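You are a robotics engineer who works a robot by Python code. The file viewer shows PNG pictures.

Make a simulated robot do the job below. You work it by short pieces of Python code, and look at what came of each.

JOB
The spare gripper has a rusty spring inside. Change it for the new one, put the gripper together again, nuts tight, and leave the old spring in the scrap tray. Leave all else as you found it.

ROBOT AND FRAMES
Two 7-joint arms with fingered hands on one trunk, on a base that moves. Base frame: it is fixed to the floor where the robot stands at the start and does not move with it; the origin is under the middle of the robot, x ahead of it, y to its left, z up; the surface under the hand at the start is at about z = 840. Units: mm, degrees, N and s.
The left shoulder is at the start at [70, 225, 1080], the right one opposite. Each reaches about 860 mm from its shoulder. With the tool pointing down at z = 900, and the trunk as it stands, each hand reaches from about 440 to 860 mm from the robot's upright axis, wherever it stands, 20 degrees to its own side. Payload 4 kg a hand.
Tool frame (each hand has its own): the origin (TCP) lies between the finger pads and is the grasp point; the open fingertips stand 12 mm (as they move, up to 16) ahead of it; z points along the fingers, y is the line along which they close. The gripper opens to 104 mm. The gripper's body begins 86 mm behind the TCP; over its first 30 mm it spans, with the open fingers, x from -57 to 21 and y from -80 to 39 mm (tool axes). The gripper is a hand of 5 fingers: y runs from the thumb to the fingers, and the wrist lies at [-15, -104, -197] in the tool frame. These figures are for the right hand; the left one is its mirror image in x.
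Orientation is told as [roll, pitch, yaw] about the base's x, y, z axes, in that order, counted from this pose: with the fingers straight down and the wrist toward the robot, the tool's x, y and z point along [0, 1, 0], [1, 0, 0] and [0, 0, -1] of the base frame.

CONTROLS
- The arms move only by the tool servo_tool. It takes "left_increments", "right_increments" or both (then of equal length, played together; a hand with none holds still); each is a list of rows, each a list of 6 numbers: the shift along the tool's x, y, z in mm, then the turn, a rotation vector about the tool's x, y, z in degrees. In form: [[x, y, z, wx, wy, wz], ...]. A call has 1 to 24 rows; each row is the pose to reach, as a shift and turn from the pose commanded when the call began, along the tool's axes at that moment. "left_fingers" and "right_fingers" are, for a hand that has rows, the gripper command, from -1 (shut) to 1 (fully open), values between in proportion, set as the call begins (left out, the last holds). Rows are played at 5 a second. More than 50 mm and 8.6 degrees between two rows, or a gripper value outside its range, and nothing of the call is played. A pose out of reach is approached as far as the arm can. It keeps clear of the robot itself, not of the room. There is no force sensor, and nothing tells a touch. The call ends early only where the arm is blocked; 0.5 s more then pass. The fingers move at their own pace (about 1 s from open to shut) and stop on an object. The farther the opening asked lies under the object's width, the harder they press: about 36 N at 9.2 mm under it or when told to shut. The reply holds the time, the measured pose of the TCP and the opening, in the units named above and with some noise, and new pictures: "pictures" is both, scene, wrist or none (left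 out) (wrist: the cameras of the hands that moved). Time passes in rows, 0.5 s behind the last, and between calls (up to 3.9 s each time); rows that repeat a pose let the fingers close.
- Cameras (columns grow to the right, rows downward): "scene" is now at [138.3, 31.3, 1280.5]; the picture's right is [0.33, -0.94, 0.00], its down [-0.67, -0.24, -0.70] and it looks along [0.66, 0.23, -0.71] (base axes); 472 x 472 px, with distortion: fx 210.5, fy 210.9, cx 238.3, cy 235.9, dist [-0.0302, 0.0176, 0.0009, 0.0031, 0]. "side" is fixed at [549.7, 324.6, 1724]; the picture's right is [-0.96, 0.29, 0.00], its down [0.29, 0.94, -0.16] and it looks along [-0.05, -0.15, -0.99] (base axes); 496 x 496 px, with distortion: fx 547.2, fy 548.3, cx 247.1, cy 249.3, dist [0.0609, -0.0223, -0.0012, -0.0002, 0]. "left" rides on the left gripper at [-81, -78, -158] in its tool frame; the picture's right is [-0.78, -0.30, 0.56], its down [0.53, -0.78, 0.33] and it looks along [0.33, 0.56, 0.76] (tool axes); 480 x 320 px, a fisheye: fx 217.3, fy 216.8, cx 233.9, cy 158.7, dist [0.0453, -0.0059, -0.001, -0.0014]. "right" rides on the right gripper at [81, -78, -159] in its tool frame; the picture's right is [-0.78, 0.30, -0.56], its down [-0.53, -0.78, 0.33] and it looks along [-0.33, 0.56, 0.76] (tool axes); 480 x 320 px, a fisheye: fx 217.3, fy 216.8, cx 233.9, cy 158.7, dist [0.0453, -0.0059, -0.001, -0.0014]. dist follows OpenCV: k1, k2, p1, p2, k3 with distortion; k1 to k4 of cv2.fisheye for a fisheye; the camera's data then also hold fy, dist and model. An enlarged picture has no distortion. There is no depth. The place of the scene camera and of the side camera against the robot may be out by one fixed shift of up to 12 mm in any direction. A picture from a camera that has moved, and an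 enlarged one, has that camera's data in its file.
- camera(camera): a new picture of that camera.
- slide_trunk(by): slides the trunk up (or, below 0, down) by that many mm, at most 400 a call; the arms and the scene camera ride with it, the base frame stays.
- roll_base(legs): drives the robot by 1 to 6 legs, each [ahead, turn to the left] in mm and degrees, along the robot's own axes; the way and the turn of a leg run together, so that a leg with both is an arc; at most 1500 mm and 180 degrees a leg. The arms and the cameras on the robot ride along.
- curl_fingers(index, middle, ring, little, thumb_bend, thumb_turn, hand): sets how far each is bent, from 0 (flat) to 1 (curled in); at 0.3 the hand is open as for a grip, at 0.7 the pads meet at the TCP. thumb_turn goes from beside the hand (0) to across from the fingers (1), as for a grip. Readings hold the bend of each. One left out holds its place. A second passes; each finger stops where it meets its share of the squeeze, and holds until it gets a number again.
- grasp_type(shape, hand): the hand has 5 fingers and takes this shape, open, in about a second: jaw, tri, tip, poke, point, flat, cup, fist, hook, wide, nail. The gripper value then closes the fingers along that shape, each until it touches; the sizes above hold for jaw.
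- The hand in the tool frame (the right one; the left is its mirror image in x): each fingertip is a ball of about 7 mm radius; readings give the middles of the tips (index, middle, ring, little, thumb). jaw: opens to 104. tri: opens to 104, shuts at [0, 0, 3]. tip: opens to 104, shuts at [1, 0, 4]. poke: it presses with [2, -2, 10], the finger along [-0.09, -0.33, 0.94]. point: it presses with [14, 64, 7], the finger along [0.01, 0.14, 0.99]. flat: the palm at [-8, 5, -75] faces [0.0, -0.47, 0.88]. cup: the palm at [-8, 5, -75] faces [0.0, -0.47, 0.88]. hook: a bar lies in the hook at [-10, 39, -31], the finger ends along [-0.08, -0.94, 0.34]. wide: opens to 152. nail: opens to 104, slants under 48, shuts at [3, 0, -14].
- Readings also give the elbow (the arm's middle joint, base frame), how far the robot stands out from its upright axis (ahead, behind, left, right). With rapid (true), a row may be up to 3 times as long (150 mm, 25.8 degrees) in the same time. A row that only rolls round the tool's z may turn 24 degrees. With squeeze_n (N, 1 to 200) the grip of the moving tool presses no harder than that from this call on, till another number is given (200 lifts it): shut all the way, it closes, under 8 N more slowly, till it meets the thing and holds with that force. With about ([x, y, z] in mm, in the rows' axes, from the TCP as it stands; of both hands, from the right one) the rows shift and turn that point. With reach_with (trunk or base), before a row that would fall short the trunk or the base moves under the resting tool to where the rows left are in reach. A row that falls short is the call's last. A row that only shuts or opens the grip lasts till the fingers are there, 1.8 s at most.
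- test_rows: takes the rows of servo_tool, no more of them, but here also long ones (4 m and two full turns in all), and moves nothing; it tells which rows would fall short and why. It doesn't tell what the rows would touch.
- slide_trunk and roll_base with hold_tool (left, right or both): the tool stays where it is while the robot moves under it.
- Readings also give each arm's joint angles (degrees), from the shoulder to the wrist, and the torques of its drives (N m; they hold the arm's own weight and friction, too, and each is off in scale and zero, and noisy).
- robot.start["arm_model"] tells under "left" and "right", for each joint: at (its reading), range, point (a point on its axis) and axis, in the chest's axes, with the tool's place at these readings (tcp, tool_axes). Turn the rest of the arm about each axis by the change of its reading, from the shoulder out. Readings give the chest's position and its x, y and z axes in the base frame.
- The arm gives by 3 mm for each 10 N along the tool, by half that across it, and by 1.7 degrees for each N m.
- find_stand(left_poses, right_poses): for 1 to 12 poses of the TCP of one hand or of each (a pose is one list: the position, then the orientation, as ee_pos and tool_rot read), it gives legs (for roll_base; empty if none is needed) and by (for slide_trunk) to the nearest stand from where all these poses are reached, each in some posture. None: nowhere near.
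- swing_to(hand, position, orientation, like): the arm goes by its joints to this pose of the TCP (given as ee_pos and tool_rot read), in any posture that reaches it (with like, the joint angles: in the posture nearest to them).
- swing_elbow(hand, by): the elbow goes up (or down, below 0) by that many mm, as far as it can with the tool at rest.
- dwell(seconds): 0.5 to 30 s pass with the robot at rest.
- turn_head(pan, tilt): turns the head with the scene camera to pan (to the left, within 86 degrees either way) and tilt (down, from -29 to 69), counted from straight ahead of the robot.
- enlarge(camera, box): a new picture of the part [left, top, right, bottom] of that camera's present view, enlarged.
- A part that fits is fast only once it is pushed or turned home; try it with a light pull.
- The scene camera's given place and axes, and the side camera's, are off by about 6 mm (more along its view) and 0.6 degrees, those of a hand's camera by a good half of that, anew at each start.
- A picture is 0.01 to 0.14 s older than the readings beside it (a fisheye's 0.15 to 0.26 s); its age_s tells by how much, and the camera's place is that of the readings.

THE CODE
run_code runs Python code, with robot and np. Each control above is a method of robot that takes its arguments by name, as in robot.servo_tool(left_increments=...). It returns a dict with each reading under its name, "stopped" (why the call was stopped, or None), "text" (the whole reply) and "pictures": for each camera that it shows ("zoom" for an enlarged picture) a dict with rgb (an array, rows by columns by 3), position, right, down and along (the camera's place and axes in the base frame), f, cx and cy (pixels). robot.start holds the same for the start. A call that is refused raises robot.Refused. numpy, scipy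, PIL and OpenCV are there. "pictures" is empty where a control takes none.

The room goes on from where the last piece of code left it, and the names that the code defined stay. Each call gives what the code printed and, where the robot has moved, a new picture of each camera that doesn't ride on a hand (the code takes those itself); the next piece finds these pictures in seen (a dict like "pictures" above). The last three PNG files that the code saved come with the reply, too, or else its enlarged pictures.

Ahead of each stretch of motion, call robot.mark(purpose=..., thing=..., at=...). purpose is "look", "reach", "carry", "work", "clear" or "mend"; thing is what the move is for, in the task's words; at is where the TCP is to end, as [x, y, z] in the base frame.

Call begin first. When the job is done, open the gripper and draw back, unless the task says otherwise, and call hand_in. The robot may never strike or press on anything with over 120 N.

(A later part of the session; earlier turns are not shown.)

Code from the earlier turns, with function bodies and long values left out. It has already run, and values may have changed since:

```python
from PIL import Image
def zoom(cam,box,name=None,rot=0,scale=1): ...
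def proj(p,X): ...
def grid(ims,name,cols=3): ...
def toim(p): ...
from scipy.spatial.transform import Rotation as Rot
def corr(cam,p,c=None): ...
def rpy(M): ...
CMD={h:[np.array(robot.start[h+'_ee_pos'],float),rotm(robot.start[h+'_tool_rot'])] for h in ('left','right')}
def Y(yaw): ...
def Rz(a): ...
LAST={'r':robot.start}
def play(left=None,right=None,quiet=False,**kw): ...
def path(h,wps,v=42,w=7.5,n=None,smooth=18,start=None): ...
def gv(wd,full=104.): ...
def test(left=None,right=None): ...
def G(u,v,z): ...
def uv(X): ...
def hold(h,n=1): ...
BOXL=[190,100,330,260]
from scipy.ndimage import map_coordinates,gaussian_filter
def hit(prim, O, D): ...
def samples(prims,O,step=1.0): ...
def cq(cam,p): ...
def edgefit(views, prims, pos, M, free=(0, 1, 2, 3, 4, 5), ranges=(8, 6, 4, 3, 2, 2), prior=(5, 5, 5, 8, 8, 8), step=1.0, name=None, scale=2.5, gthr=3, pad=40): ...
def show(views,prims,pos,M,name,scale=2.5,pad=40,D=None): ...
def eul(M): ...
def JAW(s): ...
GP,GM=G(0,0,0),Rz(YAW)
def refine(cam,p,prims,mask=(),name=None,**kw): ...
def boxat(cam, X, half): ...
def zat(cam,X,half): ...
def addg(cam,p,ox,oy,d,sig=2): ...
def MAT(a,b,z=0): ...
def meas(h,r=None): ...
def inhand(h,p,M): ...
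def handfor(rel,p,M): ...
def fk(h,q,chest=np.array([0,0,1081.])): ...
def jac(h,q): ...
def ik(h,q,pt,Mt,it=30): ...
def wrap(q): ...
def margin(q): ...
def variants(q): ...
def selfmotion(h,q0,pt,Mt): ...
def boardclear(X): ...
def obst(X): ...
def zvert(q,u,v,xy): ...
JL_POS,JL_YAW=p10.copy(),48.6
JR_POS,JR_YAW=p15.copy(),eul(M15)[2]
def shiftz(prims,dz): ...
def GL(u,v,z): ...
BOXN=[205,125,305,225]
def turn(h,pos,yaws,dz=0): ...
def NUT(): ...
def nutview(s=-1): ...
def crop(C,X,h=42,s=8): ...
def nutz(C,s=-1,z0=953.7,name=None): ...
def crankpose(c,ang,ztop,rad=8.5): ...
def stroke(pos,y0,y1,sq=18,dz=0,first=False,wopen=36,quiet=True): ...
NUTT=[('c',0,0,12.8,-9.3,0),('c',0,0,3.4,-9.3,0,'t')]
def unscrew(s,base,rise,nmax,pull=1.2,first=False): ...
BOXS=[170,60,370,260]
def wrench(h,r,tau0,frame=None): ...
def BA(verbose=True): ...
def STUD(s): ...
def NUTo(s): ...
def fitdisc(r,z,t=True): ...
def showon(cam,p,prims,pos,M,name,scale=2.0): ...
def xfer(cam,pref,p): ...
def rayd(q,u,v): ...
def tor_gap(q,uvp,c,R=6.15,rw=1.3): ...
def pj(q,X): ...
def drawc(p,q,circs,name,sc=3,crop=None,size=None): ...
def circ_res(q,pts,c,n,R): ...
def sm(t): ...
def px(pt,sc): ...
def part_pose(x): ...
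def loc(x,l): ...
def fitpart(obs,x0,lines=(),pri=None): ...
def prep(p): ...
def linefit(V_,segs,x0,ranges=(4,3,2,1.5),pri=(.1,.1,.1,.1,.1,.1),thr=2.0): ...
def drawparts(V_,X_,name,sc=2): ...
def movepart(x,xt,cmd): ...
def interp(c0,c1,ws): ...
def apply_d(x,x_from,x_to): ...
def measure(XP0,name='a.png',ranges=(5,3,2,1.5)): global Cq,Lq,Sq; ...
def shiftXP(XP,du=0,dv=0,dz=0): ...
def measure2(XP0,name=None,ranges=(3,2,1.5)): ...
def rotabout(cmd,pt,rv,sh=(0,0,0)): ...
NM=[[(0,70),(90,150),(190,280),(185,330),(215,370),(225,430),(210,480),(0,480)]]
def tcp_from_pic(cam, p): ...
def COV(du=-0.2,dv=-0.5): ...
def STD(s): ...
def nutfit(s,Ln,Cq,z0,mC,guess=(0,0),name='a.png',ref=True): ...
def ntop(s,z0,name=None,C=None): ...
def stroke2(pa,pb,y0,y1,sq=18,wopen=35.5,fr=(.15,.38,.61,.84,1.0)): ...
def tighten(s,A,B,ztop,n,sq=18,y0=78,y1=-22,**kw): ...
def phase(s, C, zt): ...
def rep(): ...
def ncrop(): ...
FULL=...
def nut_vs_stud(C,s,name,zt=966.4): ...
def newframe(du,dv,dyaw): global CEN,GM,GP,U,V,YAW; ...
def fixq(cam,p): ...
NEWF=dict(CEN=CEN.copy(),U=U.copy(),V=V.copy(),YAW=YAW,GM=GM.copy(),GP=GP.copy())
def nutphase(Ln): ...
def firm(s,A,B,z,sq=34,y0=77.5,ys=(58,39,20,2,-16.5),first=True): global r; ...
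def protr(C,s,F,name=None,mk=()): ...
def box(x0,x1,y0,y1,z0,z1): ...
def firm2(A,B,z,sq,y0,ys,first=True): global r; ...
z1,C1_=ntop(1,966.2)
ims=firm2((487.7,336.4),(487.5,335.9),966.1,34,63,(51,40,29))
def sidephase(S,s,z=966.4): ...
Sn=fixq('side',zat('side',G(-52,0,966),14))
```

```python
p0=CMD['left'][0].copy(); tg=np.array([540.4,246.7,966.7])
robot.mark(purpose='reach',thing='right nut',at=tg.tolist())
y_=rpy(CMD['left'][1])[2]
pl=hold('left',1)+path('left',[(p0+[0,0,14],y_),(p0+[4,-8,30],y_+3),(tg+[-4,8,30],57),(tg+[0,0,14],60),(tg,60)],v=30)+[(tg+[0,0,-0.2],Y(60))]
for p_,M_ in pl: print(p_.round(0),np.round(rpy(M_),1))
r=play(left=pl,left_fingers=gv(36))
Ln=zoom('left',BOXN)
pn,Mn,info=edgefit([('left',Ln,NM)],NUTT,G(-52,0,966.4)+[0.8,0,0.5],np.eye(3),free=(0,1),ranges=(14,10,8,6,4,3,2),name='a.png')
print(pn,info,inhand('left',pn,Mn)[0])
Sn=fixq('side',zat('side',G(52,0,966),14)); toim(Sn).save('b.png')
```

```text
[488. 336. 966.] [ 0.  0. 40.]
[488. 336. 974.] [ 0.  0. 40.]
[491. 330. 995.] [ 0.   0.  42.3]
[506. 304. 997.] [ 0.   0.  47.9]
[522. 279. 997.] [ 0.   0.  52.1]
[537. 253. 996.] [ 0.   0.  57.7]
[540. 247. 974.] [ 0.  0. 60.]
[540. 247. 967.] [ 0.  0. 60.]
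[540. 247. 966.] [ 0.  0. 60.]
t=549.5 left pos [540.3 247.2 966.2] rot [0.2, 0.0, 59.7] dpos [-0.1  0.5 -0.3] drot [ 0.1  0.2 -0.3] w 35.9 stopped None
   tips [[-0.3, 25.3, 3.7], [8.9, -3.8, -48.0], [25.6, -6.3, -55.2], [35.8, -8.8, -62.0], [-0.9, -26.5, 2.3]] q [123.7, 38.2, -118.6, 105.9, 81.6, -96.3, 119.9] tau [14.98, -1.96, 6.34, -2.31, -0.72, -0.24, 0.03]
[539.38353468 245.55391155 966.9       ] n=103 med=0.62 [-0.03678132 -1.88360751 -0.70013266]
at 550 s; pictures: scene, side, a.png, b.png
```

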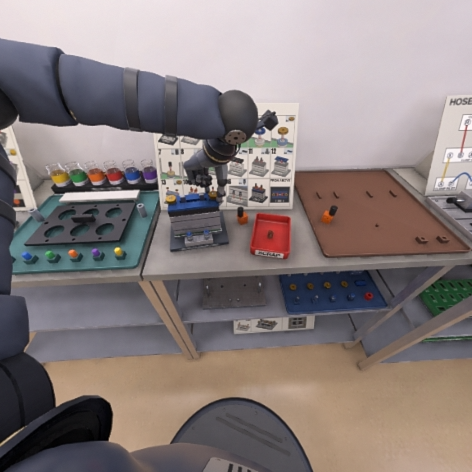

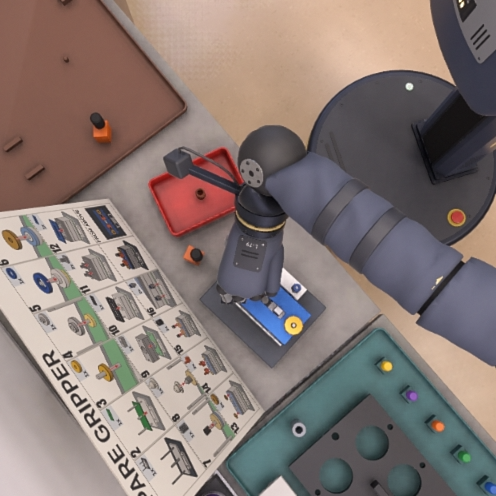

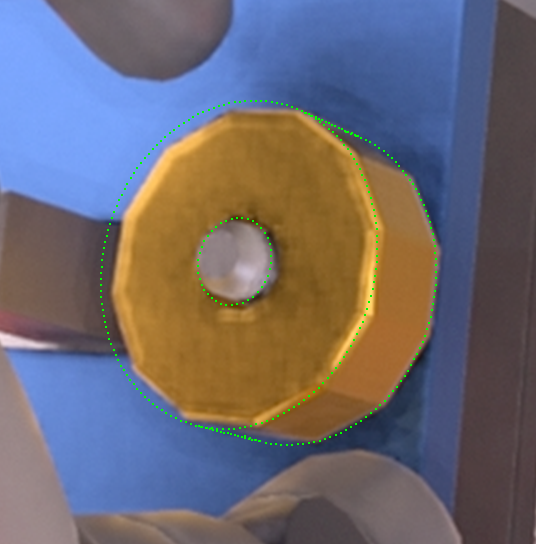

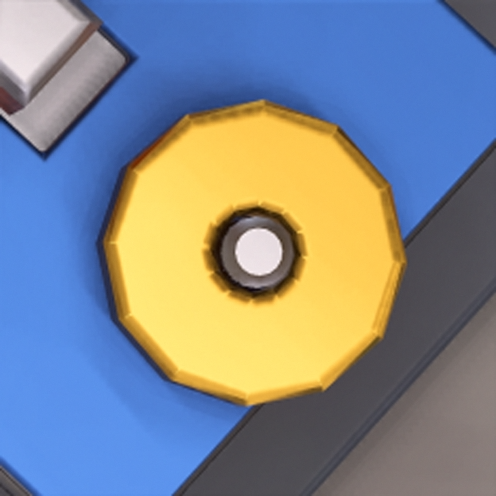

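```python
Sn=fixq('side',zat('side',G(-52,0,966),14)); print(sidephase(Sn,-1))
toim(zoom('left',[0,0,480,320])).save('a.png')
toim(zat('side',G(0,0,960),75)).save('b.png')
toim(zat('scene',G(0,0,960),60)).save('c.png')
print(LAST['r']['text'])
```

```text
{'R': np.float64(12.57), 'centre': array([539.28, 246.32]), 'amp': np.float64(0.22), 'flat': np.float64(2.1)}
time_s: 549.5
left_ee_pos: [540.3, 247.2, 966.2]
left_tool_rot: [0.2, 0.0, 59.7]
left_grip_width: 35.9
left_shape: tip
left_bend: [0.56, 0.93, 0.95, 0.96, 0.56, 1.0]
left_fingertips: [[-0.3, 25.3, 3.7], [8.9, -3.8, -48.0], [25.6, -6.3, -55.2], [35.8, -8.8, -62.0], [-0.9, -26.5, 2.3]]
left_joint angles: [123.7, 38.2, -118.6, 105.9, 81.6, -96.3, 119.9]
left_joint torques: [14.98, -1.96, 6.34, -2.31, -0.72, -0.24, 0.03]
left_elbow: [298.5, 412.9, 1223.5]
right_ee_pos: [449.3, -341.7, 1085.0]
right_tool_rot: [-0.2, 0.0, 0.1]
right_grip_width: 36.0
right_shape: tip
right_bend: [0.56, 0.93, 0.95, 0.96, 0.56, 1.0]
right_fingertips: [[-0.5, 23.9, 3.9], [-9.2, -4.7, -48.6], [-24.8, -6.9, -54.2], [-35.9, -8.3, -62.5], [-0.6, -24.7, 2.8]]
right_joint angles: [121.5, 77.2, -84.6, 117.7, -91.0, 90.7, -139.6]
right_joint torques: [7.65, -4.77, 5.87, -4.32, -0.36, -0.42, 0.05]
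right_elbow: [147.9, -541.8, 1127.6]
left joints allow a turn about the tool's z of: [260.0, -80.0]
trunk travel left (down, up): [-575.0, 365.0]
robot x, y, heading: [-4.2, -2.2, 0.4]
stands out: [579.0, 270.0, 492.0, 611.0]
chest position: [1.3, 1.4, 1079.7]
chest axes: [[1.0, 0.0001, 0.0], [-0.0001, 1.0, -0.0001], [0.0, 0.0001, 1.0]]
head pan, tilt: [19.4, 45.5]
at 550 s; pictures: a.png, b.png, c.png
```

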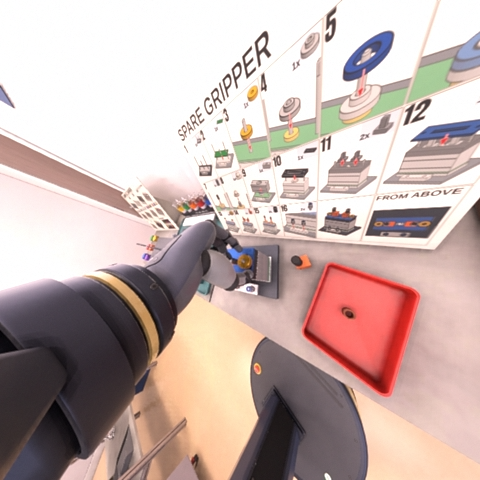

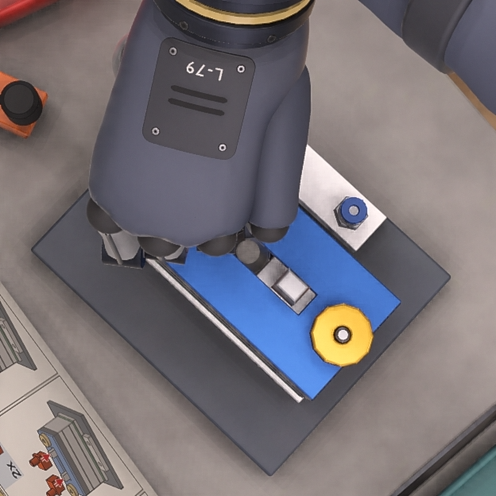

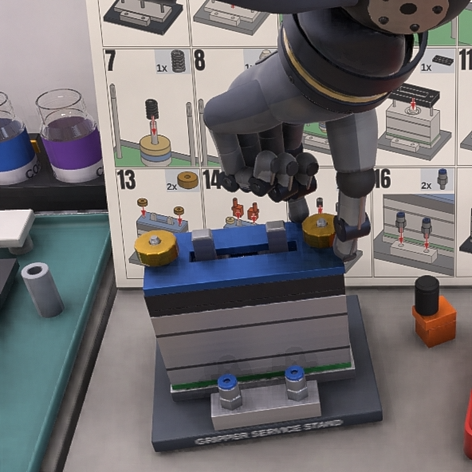

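```python
robot.mark(purpose="work",thing="right nut (pull up tight)",at=[540.3,246.4,966.4])
r=play(hold('left',2),left_fingers=-1,squeeze_n=33,quiet=True); rep(); im0=ncrop()
A_=np.array([540.3,246.4])
ims=firm2(A_,A_,966.4,33,60,[50],first=False)
W=Image.new('RGB',(800,400)); W.paste(im0,(0,0)); W.paste(ims[0],(400,0)); W.save('a.png')
```

```text
t 551.2 pos [540.2, 246.8, 966.3] rot [0.2, 0.1, 60.2] w 17.5 [0.2, 16.1, 4.4] [0.7, -16.9, 1.7] tau [15.71, -2.14, 6.55, -3.15, -0.98, -0.31, 0.06] None
t 552.1 pos [538.3, 249.4, 966.9] rot [0.3, 0.1, 50.1] w 17.6 [0.2, 16.1, 4.4] [-3.4, -17.1, 2.1] tau [15.96, -2.64, 7.95, -3.49, -1.64, 0.54, 0.09] None
at 552 s; pictures: scene, side, a.png
```

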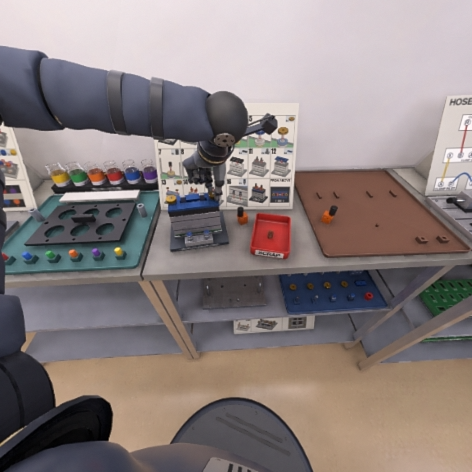

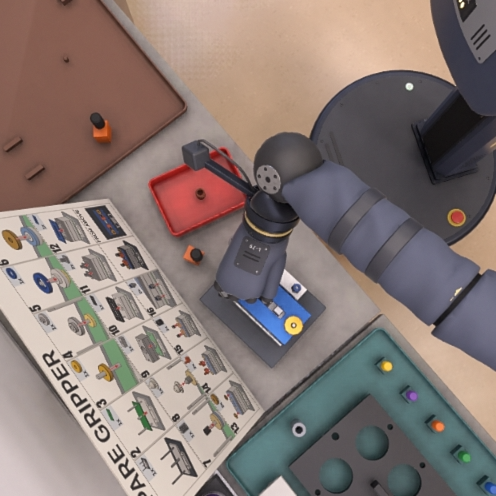

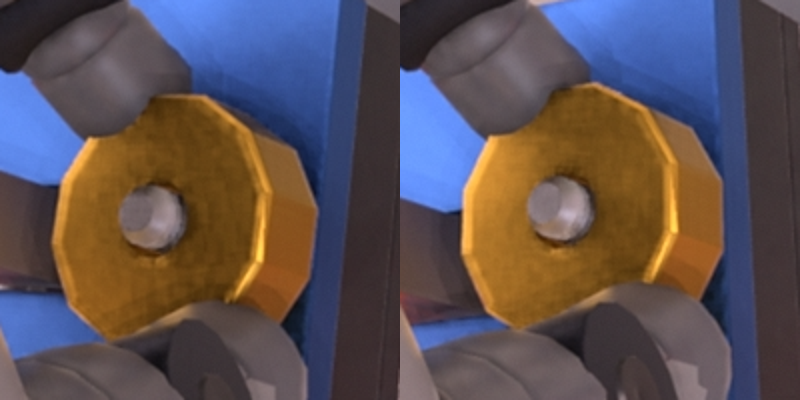

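```python
def Mz(y): return Rot.from_euler('z',y,degrees=True).as_matrix()
def jawfit(pos,yaw,s,name,free=(0,1,5),extra=[]):
    c=np.array(pos)+[0,0,25]
    p1=fixq('side',zat('side',c,30)); p2=fixq('scene',zat('scene',c,22))
    p,M,info=edgefit([('side',p1),('scene',p2)]+extra,JAW(s),pos,Mz(yaw),free=free,ranges=(8,5,3,2),name=name,scale=1.5)
    e=Rot.from_matrix(M).as_euler('xyz',degrees=True); print(p.round(2),e.round(2),info); return p,M
JRp,JRM=jawfit(JR_POS,-14.8,-1,'a.png')
JLp,JLM=jawfit(JL_POS,48.6,1,'b.png')
```

```text
[680.51 -48.72 847.04] [  0.     0.   -11.93] n=456 med=0.64
[597.27 186.29 841.13] [ 0.    0.   47.28] n=653 med=0.69
at 552 s; pictures: a.png, b.png
```

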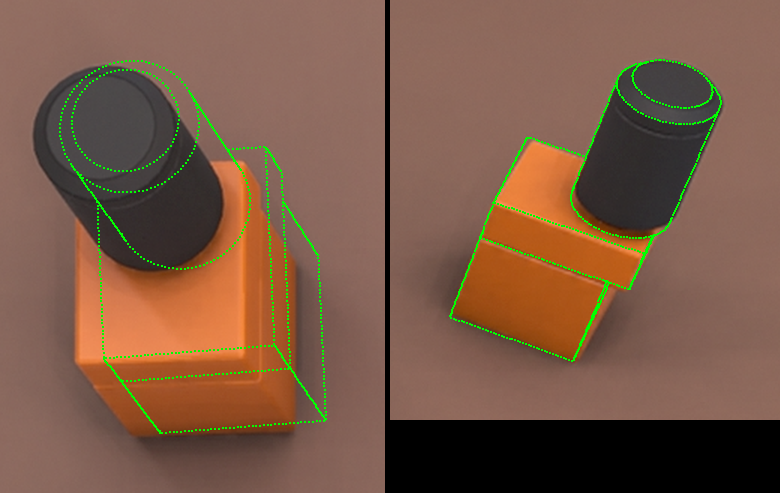

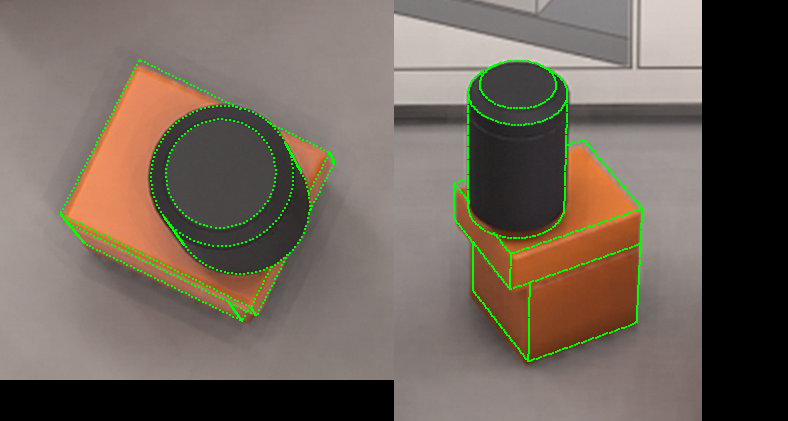

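```python
ps=fixq('side',robot.camera(camera='side')['pictures']['side'])
q=ps['_q']
for px in [(105,200),(262,412),(185,108),(150,182),(175,235)]:
    d=rayd(q,*px) if rayd.__code__.co_argcount==3 else rayd(q,px)
    d=np.ravel(d); X=q['position']+d*(841-q['position'][2])/d[2]; print(px,X.round(0),uv(X).round(0))
P1=path('left',[((540.8,245.5,1000),49),((600,110,1005),18),((678,-42,952),-12),((682.3,-49.1,925),-14)],v=45,w=8)
print(len(P1)); 
for p,M in P1: print(p.round(0),rpy(M).round(0))
print(test(left=P1))
```

```text
(105, 200) [713.  54. 841.] [-306.   51.  841.]
(262, 412) [562. 451. 841.] [113. 124. 841.]
(185, 108) [543. -63. 841.] [-320. -154.  841.]
(150, 182) [634.  45. 841.] [-273.  -21.  841.]
(175, 235) [618. 143. 841.] [-181.   15.  841.]
11
[540. 246. 978.] [ 0.  0. 50.]
[ 544.  238. 1002.] [ 0.  0. 47.]
[ 559.  204. 1004.] [ 0.  0. 38.]
[ 575.  166. 1005.] [ 0.  0. 30.]
[ 592.  128. 1005.] [ 0.  0. 22.]
[ 611.   88. 1004.] [ 0.  0. 13.]
[631.  47. 997.] [0. 0. 6.]
[652.   7. 984.] [ 0.  0. -2.]
[671. -30. 964.] [ 0.  0. -9.]
[681. -47. 936.] [  0.   0. -13.]
[682. -49. 925.] [  0.   0. -14.]
11 every row is in reach
every row is in reach
left fingertips at the last pose, as now bent (base frame): [[698.0, -53.0, 921.0], [682.0, -41.0, 984.0], [684.0, -24.0, 991.0], [686.0, -12.0, 995.0], [665.0, -48.0, 923.0]]
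at 552 s; pictures: scene, side
```

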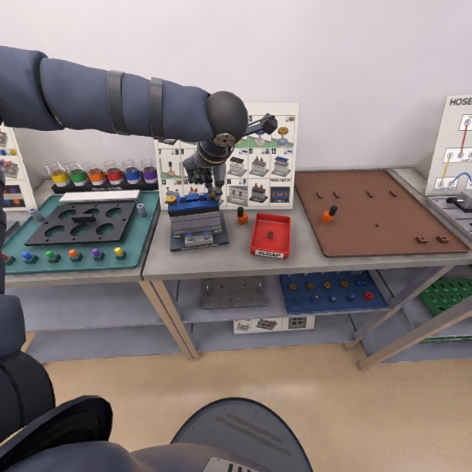

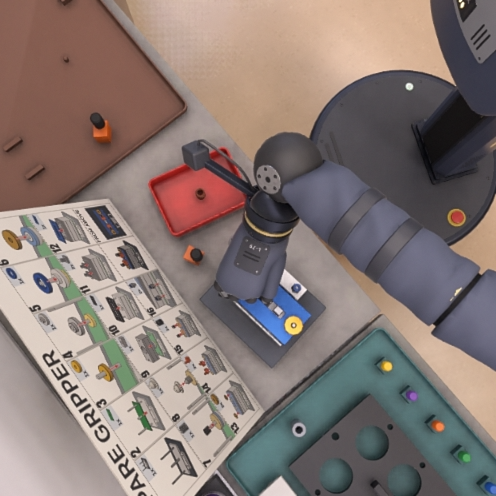

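```python
robot.mark(purpose="reach",thing="right jaw",at=[682.3,-49.1,871])
P1=path('left',[((540.3,245.5,1000),49),((588,105,1005),18),((672,-42,952),-12),((682.3,-49.1,922),-14)],v=45,w=8)
P1=hold('left',2)+P1+[P1[-1]]
r=play(left=P1,left_fingers=gv(41))
pL=zoom('left',[130,90,350,310]); toim(pL).save('a.png')
print(meas('left'))
```

```text
t=555.9 left pos [682.1 -49.3 923.4] rot [-0.3, 0.3, -14.1] dpos [-0.2 -0.2  1.4] drot [-0.2  0.4 -0.1] w 41.8 stopped None
   tips [[-0.4, 27.3, 4.3], [9.2, -4.0, -47.0], [25.3, -6.6, -54.6], [36.3, -8.8, -62.8], [0.8, -27.8, 3.5]] q [103.2, 4.7, -105.7, 62.9, 80.6, -57.2, 51.0] tau [20.26, 1.55, 6.12, -2.14, -0.56, 0.66, 0.01]
(array([682.1, -49.3, 923.4]), array([[ 0.24358508,  0.96985872, -0.0063537 ],
       [ 0.9698654 , -0.24361167, -0.00380267],
       [-0.00523589, -0.00523596, -0.99997258]]))
at 556 s; pictures: scene, side, a.png
```

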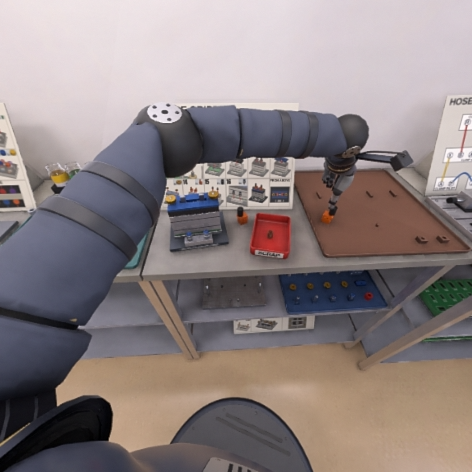

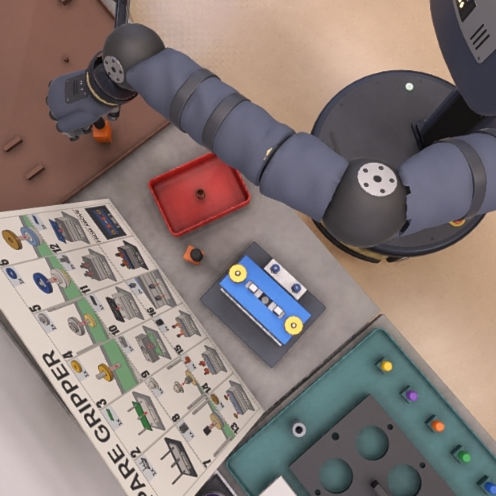

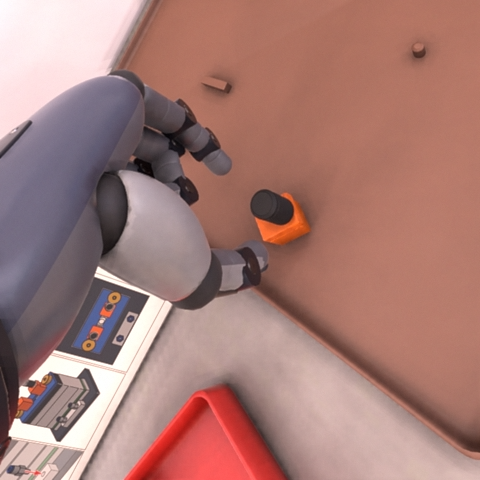

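```python
pj_=zoom('left',[225,160,285,220]); 
p,M,info=edgefit([('left',pj_)],JAW(-1),JR_POS,Mz(-14),free=(0,1,5),ranges=(20,12,8,5,3),name='a.png',scale=2)
print(p.round(2),Rot.from_matrix(M).as_euler('xyz',degrees=True).round(2),info)
Sst=fixq('side',zat('side',G(0,0,960),50)); toim(Sst).resize((992,992),Image.BICUBIC).save('b.png')
Cst=fixq('scene',zat('scene',G(0,0,950),40)); toim(Cst).resize((944,944),Image.BICUBIC).save('c.png')
```

```text
[681.5  -50.66 847.04] [  0.     0.   -17.64] n=313 med=0.66
at 556 s; pictures: a.png, b.png, c.png
```

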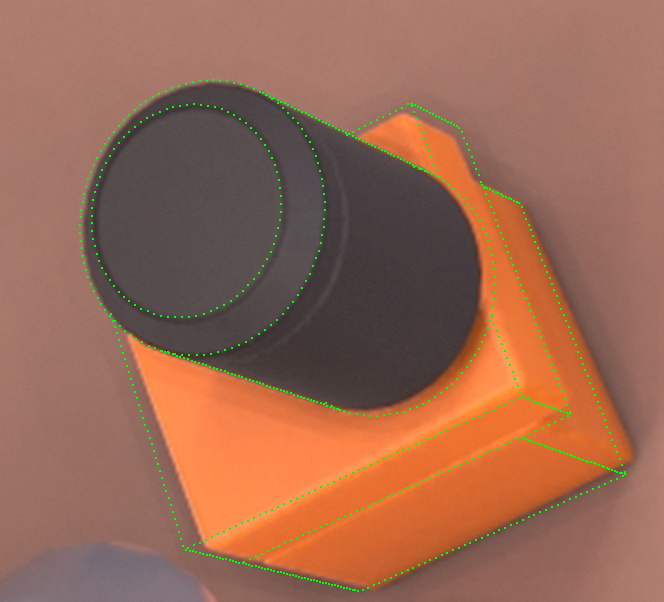

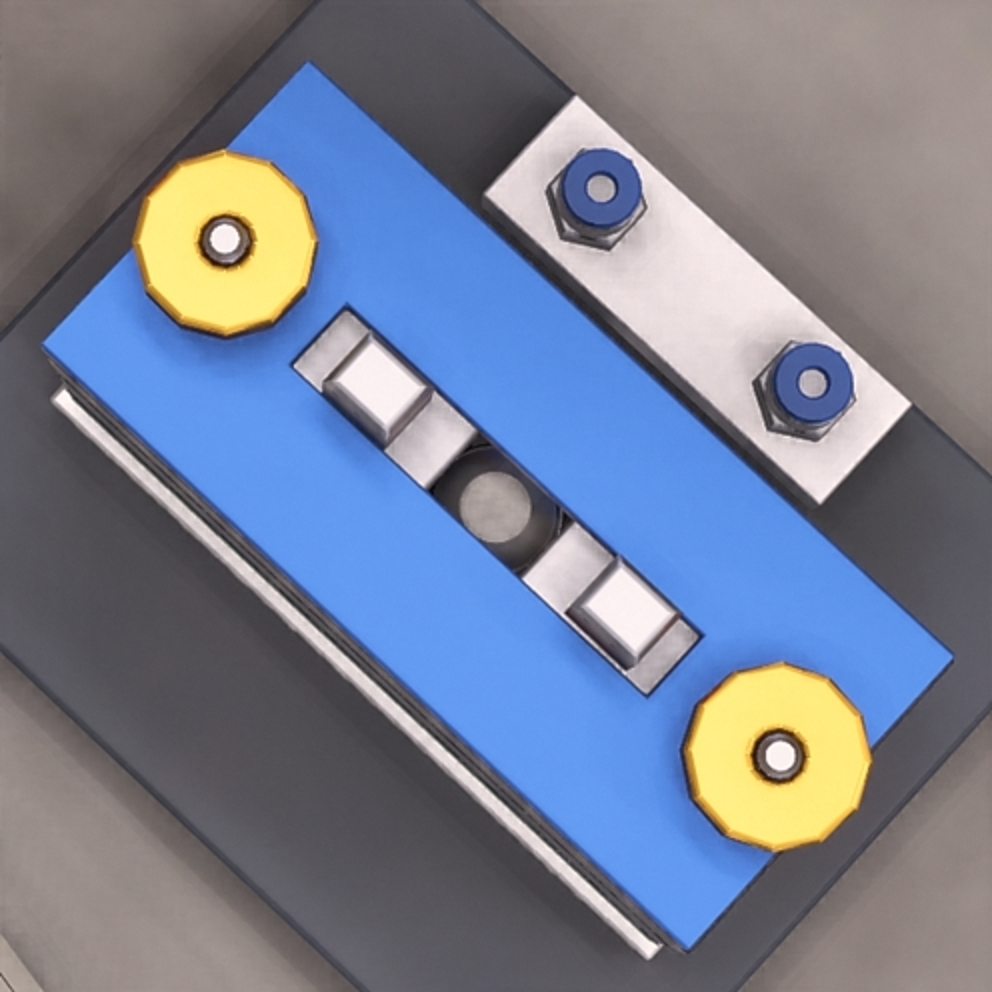

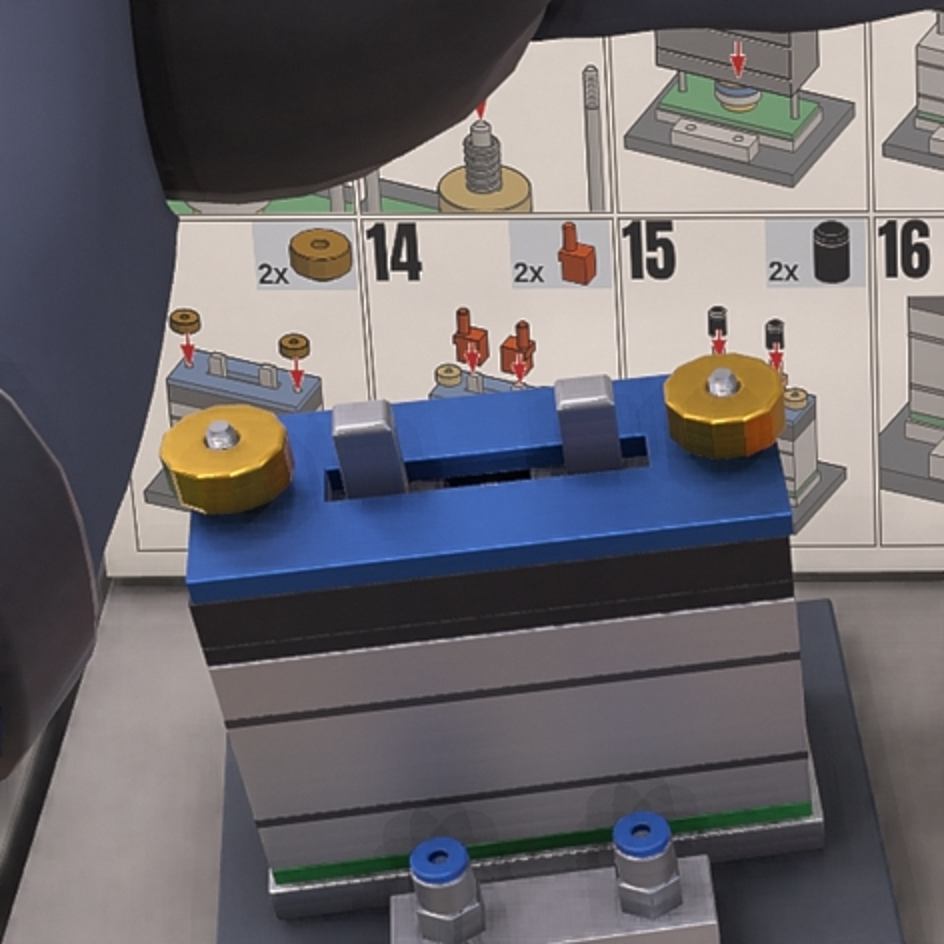

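```python
p,M,info=edgefit([('left',pj_)],JAW(-1),JR_POS,Mz(-15),free=(0,1,2,5),ranges=(20,12,8,5,3),name='a.png',scale=1.5)
print(p.round(2),Rot.from_matrix(M).as_euler('xyz',degrees=True).round(2),info)
JRh=(p,M)
def blob(S,X,rad,thr):
    q=S['_q']; im=S['rgb'].astype(float).min(-1); c=np.array(pj(q,X)); yy,xx=np.mgrid[:im.shape[0],:im.shape[1]]
    for _ in range(3):
        m=((xx-c[0])**2+(yy-c[1])**2<rad**2)&(im>thr); c=np.array([xx[m].mean(),yy[m].mean()])
    d=rayd(q,*c); Xw=q['position']+d*(X[2]-q['position'][2])/d[2]; return Xw,m.sum()
for nm,X,rad in (('studR',G(-52,0,970),12),('studL',G(52,0,970),12)):
    Xw,n=blob(Sst,X,rad,200); print(nm,Xw.round(2),uv(Xw).round(2),n)
PT=[('b',-5,5,-6,6,0,14.5),('b',-3.9,3.9,-4.9,4.9,14.5,16)]
for s in (-1,1):
    p,M,info=edgefit([('side',Sst),('scene',Cst)],PT,G(s*23,0,953.5),GM,free=(0,1,2),ranges=(5,3,2),name='b.png' if s<0 else 'c.png',scale=3)
    print(s,p.round(2),uv(p).round(2),info)
```

```text
[683.39 -49.46 842.47] [  0.     0.   -15.14] n=344 med=0.63
studR [539.57 246.3  970.  ] [-52.3  -0.2 970. ] 149
studL [486.79 336.23 970.  ] [ 52.   0. 970.] 161
-1 [524.65 271.54 954.36] [-23.   -0.2 954.4] n=295 med=0.36
1 [501.01 311.17 954.14] [ 23.2  -0.5 954.1] n=305 med=0.32
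at 556 s; pictures: a.png, b.png, c.png
```

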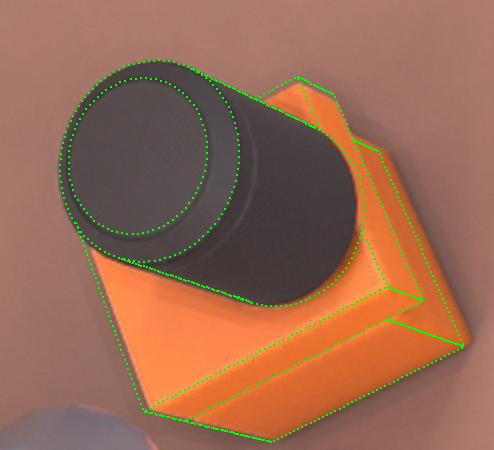

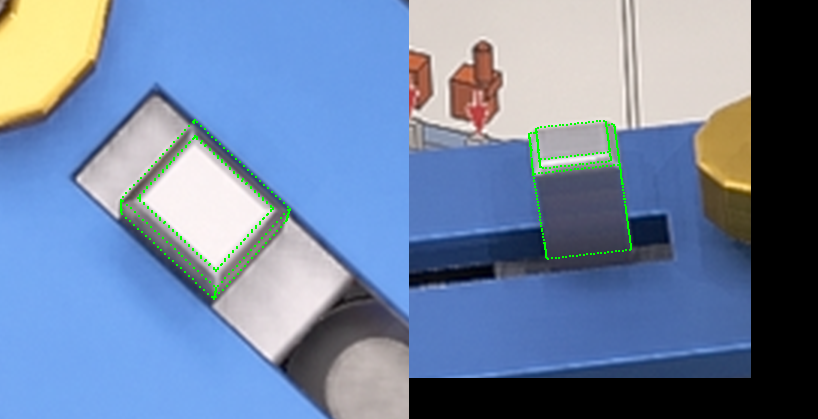

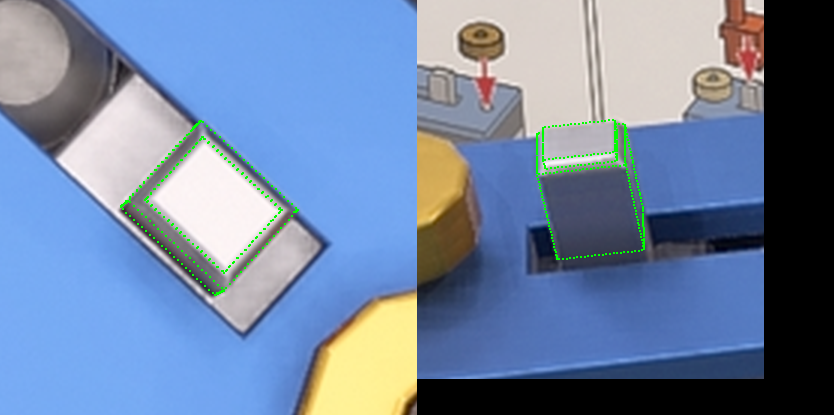

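```python
robot.mark(purpose="reach",thing="right jaw",at=[682.5,-49.6,869])
P=path('left',[((682.5,-49.6,869),-15)],v=20)
r=play(left=P+[P[-1]])
r=play(hold('left',2),left_fingers=-1,squeeze_n=22)
pj2=zoom('left',[200,130,280,210]); toim(pj2).save('a.png')
```

```text
t=557.2 left pos [680.2 -48.8 867.6] rot [-0.2, 0.2, -15.0] dpos [-2.3  0.8 -1.4] drot [-0.1  0.2  0. ] w 41.8 stopped None
   tips [[-0.4, 27.3, 4.3], [9.2, -4.0, -47.0], [25.3, -6.6, -54.6], [36.3, -8.8, -62.8], [0.8, -27.8, 3.5]] q [98.7, 4.8, -109.0, 63.5, 76.8, -52.1, 53.7] tau [19.62, 0.26, 6.3, -2.51, -0.54, 0.6, 0.04]
t=558.9 left pos [680.2 -49.1 867.6] rot [-0.2, 0.2, -15.0] dpos [-2.3  0.5 -1.4] drot [-0.1  0.2  0. ] w 16.2 stopped None
   tips [[-1.1, 13.7, 3.2], [9.1, -4.0, -50.9], [25.0, -6.7, -58.6], [36.2, -7.7, -65.2], [1.4, -16.8, 2.0]] q [98.7, 4.7, -109.0, 63.5, 76.8, -52.1, 53.7] tau [19.96, 0.9, 6.74, -2.1, -0.44, 0.53, 0.02]
at 559 s; pictures: scene, side, a.png
```

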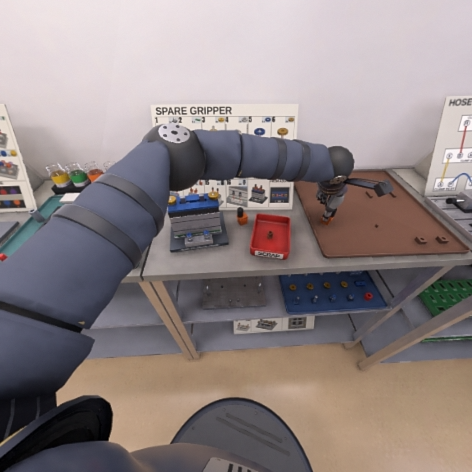

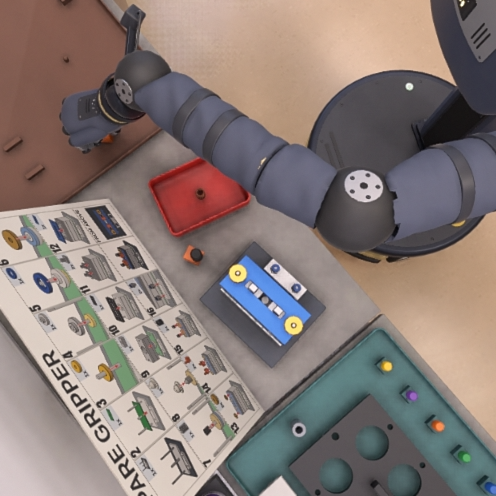

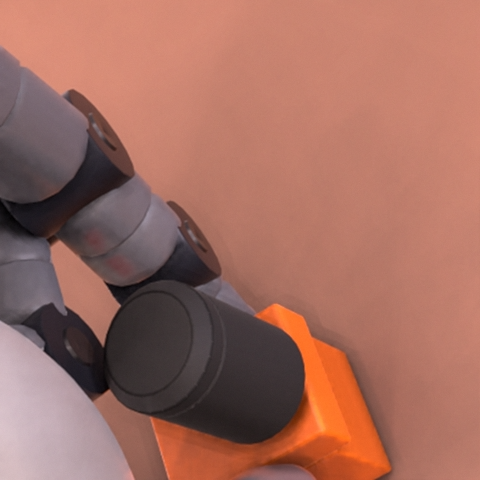

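```python
tg=G(-23,-0.3,1001)+[0.8,0,0]
robot.mark(purpose="carry",thing="right jaw",at=[float(tg[0]),float(tg[1]),976])
P=path('left',[((681,-48,898),-15),((655,-15,970),-7),((585,115,1015),14),((tg[0]+4,tg[1]-9,1014),29.5),(tg,30.5)],v=42,w=7.5)
for p,M in P: print(p.round(0),rpy(M).round(0))
r=play(left=P+[P[-1]])
BJ=[200,155,280,235]
pj3=zoom('left',BJ); toim(pj3).save('a.png')
Cj=fixq('scene',zat('scene',G(-23,0,985),24)); toim(Cj).save('b.png')
Sj=fixq('side',zat('side',G(-23,0,985),40)); toim(Sj).save('c.png')
```

```text
[682. -49. 880.] [  0.   0. -15.]
[679. -45. 913.] [  0.   0. -15.]
[665. -29. 952.] [  0.   0. -10.]
[646.  -1. 980.] [ 0.  0. -4.]
[626.  34. 998.] [0. 0. 2.]
[ 606.   72. 1010.] [0. 0. 8.]
[ 586.  112. 1015.] [ 0.  0. 14.]
[ 570.  153. 1015.] [ 0.  0. 18.]
[ 554.  195. 1015.] [ 0.  0. 23.]
[ 539.  237. 1014.] [ 0.  0. 27.]
[ 528.  266. 1011.] [ 0.  0. 30.]
[ 525.  271. 1001.] [ 0.  0. 31.]
t=561.8 left pos [ 526.5  271.3 1002. ] rot [-0.2, 0.0, 30.5] dpos [ 1.1 -0.2  1. ] drot [-0.2 -0.1  0. ] w 14.3 stopped None
   tips [[-1.1, 13.7, 3.2], [8.3, -1.7, -57.9], [25.5, -5.2, -65.4], [35.7, -6.0, -71.1], [-0.5, -17.8, 2.7]] q [129.5, 53.3, -116.0, 115.2, 76.3, -85.3, 89.2] tau [12.01, -4.58, 6.9, -3.18, -0.78, 0.06, -0.03]
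at 562 s; pictures: scene, side, a.png, b.png, c.png
```

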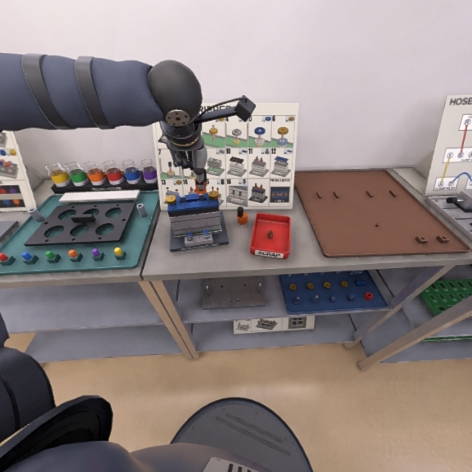

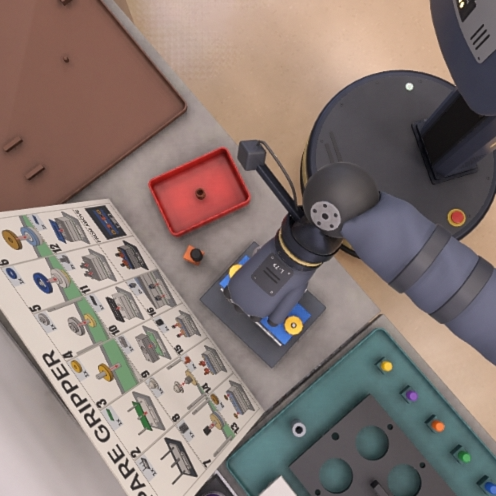

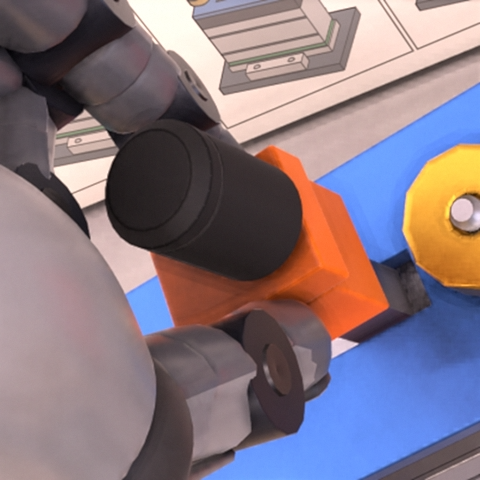

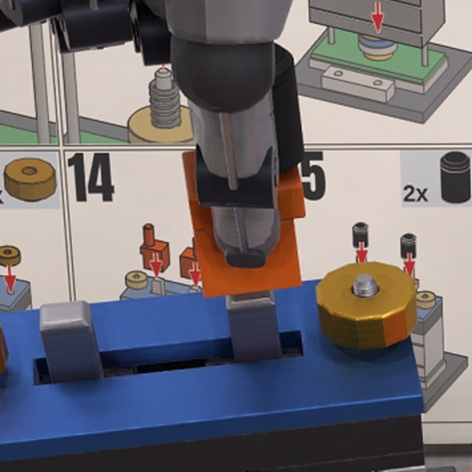

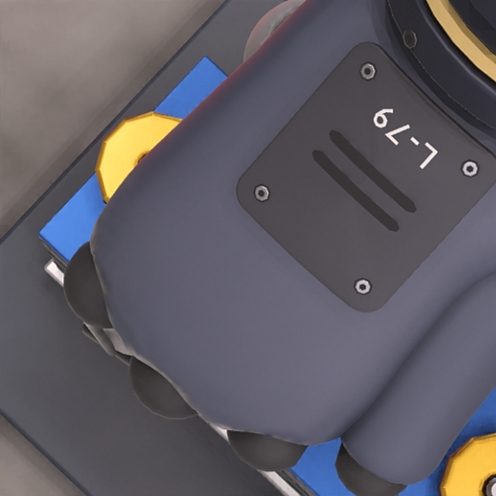

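```python
print(BOXL,BOXN,BOXS); print(COV()); print(NUTT); print(STD(-1)); print(FULL)
pw=zoom('left',[170,130,330,290]); toim(pw).resize((960,960),Image.BICUBIC).save('a.png')
```

```text
[190, 100, 330, 260] [205, 125, 305, 225] [170, 60, 370, 260]
[('b', -28.2, 27.2, -62.1, 61.699999999999996, 948.3, 953.0), ('b', -27.7, 27.7, -61.9, 61.9, 868.9, 930.1), ('b', -27.7, 27.7, -61.9, 61.9, 930.1, 948.3, 'n')]
[('c', 0, 0, 12.8, -9.3, 0), ('c', 0, 0, 3.4, -9.3, 0, 't')]
[('c', 0, -52, 2.95, 953, 967.5)]
[('b', -63.5, 63.5, -77.3, 77.3, 842, 853.6), ('b', -61.7, -40.2, -36, 36, 853.6, 867.7), ('c', -51, 22, 6.3, 880, 888.3, 't'), ('c', -51, -22, 6.3, 880, 888.3, 't'), ('c', -51, 22, 8.5, 867, 879, 'n'), ('c', -51, -22, 8.5, 867, 879, 'n'), ('c', -51, 22, 2.1, 880, 888.3, 't'), ('c', -51, -22, 2.1, 880, 888.3, 't'), ('b', -29.6, 29.6, -63.6, 63.6, 853.6, 864.7), ('b', -27.7, 27.7, -61.9, 61.9, 864.7, 948.3, 'n'), ('b', -28.2, 27.2, -62.1, 61.7, 948.3, 953.0), ('c', 0, 52, 2.95, 953, 967.5), ('c', 0, 52, 1.9, 967.5, 970, 't'), ('c', 0, -52, 12.6, 957, 966.3)]
at 562 s; pictures: a.png
```

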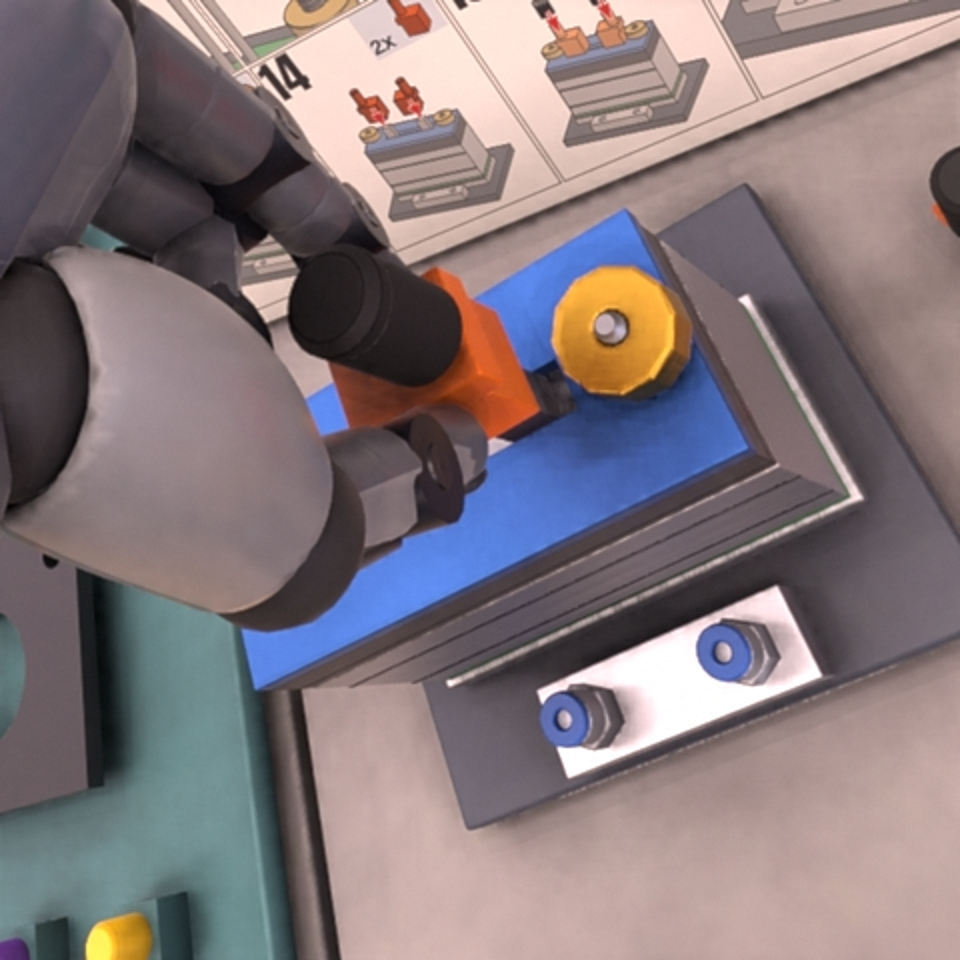

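```python
BW=[170,130,330,290]
def m15(poly,k=1.5): return [(x*k,y*k) for x,y in poly]
HMJ=m15([(0,0),(140,0),(310,120),(400,250),(300,270),(280,340),(325,430),(440,400),(495,430),(490,490),(460,530),(370,570),(330,615),(250,640),(0,530)])
JMJ=m15([(280,290),(320,235),(445,258),(505,315),(552,412),(490,450),(340,436),(320,360)])
FULL2=[x for x in FULL if not (x[0]=='c' and abs(x[2])==52)]+[('c',0,-52,12.6,957,966.4),('c',0,-52,1.9,967.5,970,'t')]
refine('left',pw,FULL2,mask=[HMJ,JMJ],free=(0,1,2,3,4,5),prior=(2,2,2,.5,.5,.5),name='a.png',scale=1.8)
xfer('left',pw,pj3)
# masks for the close picture and the scene picture
HM3=[[(x*3,y*3) for x,y in [(0,0),(135,0),(235,140),(215,135),(170,112),(105,160),(100,215),(150,330),(270,295),(335,320),(335,400),(300,440),(200,480),(0,480)]]]
SM3=[[(x*3,y*3) for x,y in [(165,0),(285,0),(285,180),(283,250),(268,272),(222,272),(208,215),(193,200),(190,110)]]]
ph,Mh=meas('left')
p,M,info=edgefit([('left',pj3,HM3),('scene',Cj,SM3)],JAW(-1),ph+Mh@np.array([0,0,22.]),GM,ranges=(16,10,6,4,3),name='b.png',scale=1.6)
print(p.round(2),uv(p).round(2),Rot.from_matrix(GM.T@M).as_rotvec(degrees=True).round(2),info); print(inhand('left',p,M)[0])
```

```text
refine left object seen shifted by (u,v,z) [0.4 0.5 0.9] rot [ 0.24  0.13 -0.12] n=1602 med=0.54
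[524.14 270.29 977.37] [-23.8  -1.3 977.4] [-0.65  2.89  0.88] n=353 med=0.75
[ 0.41639976 -2.54452896 24.63313042]
at 562 s; pictures: a.png, b.png
```

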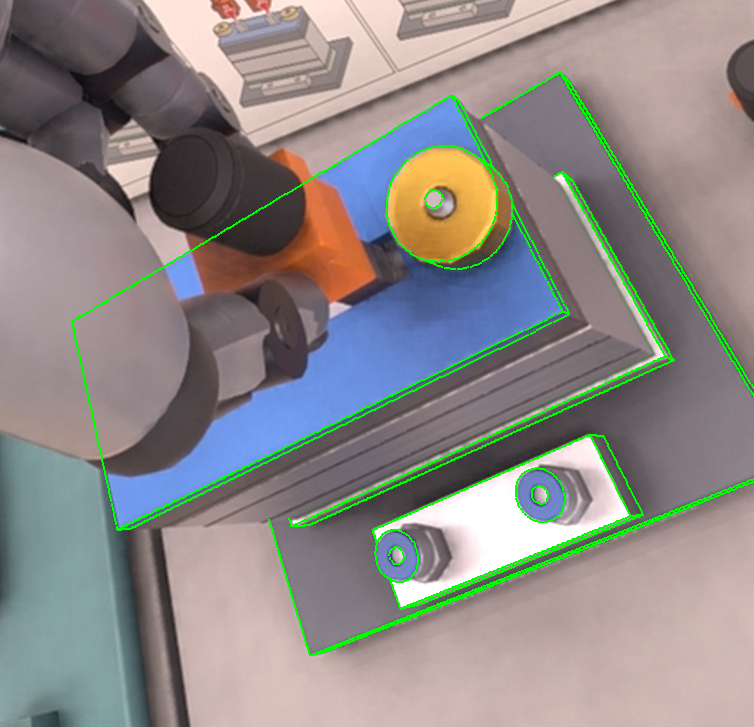

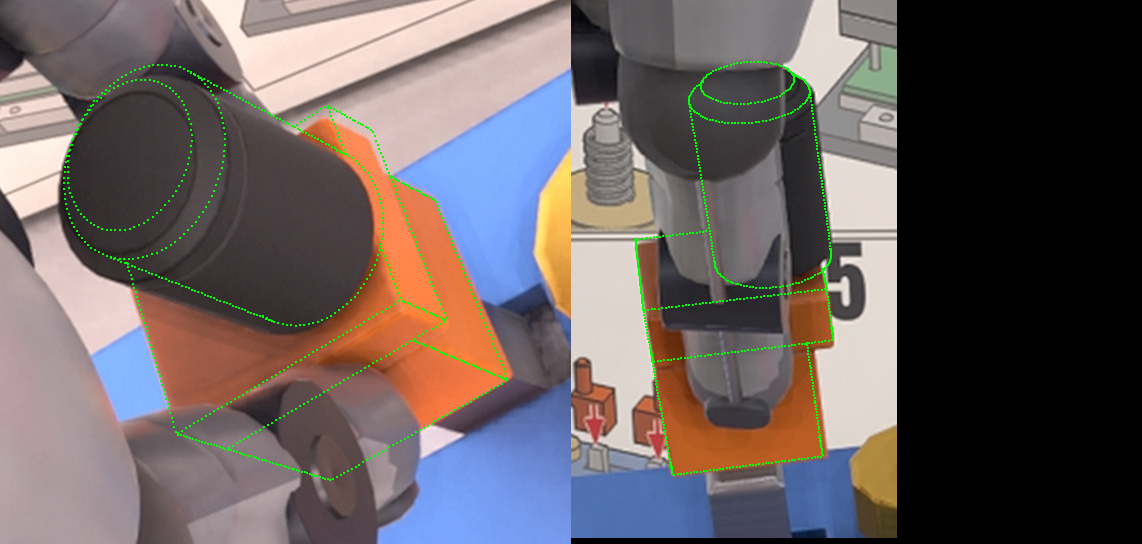

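```python
def jfit(views,s,p0,name='b.png',M0=None):
    p,M,info=edgefit(views,JAW(s),p0,GM if M0 is None else M0,free=(0,1,2),ranges=(16,10,6,4))
    print(uv(p).round(2),info)
    p,M,info=edgefit(views,JAW(s),p,M,ranges=(8,6,4,3),name=name,scale=1.6)
    print(p.round(2),uv(p).round(2),'rot(v,u,z)',Rot.from_matrix(GM.T@M).as_rotvec(degrees=True).round(2),info,'inhand',inhand('left',p,M)[0].round(2)); return p,M
p,M=jfit([('left',pj3,HM3),('scene',Cj,SM3)],-1,G(-23.8,-1.5,978))
```

```text
[-23.7  -1.1 978.1] n=453 med=1.11
[524.25 269.78 977.92] [-24.3  -1.5 977.9] rot(v,u,z) [-1.46  0.59  1.03] n=444 med=0.84 inhand [-0.08 -2.71 24.08]
at 562 s; pictures: b.png
```

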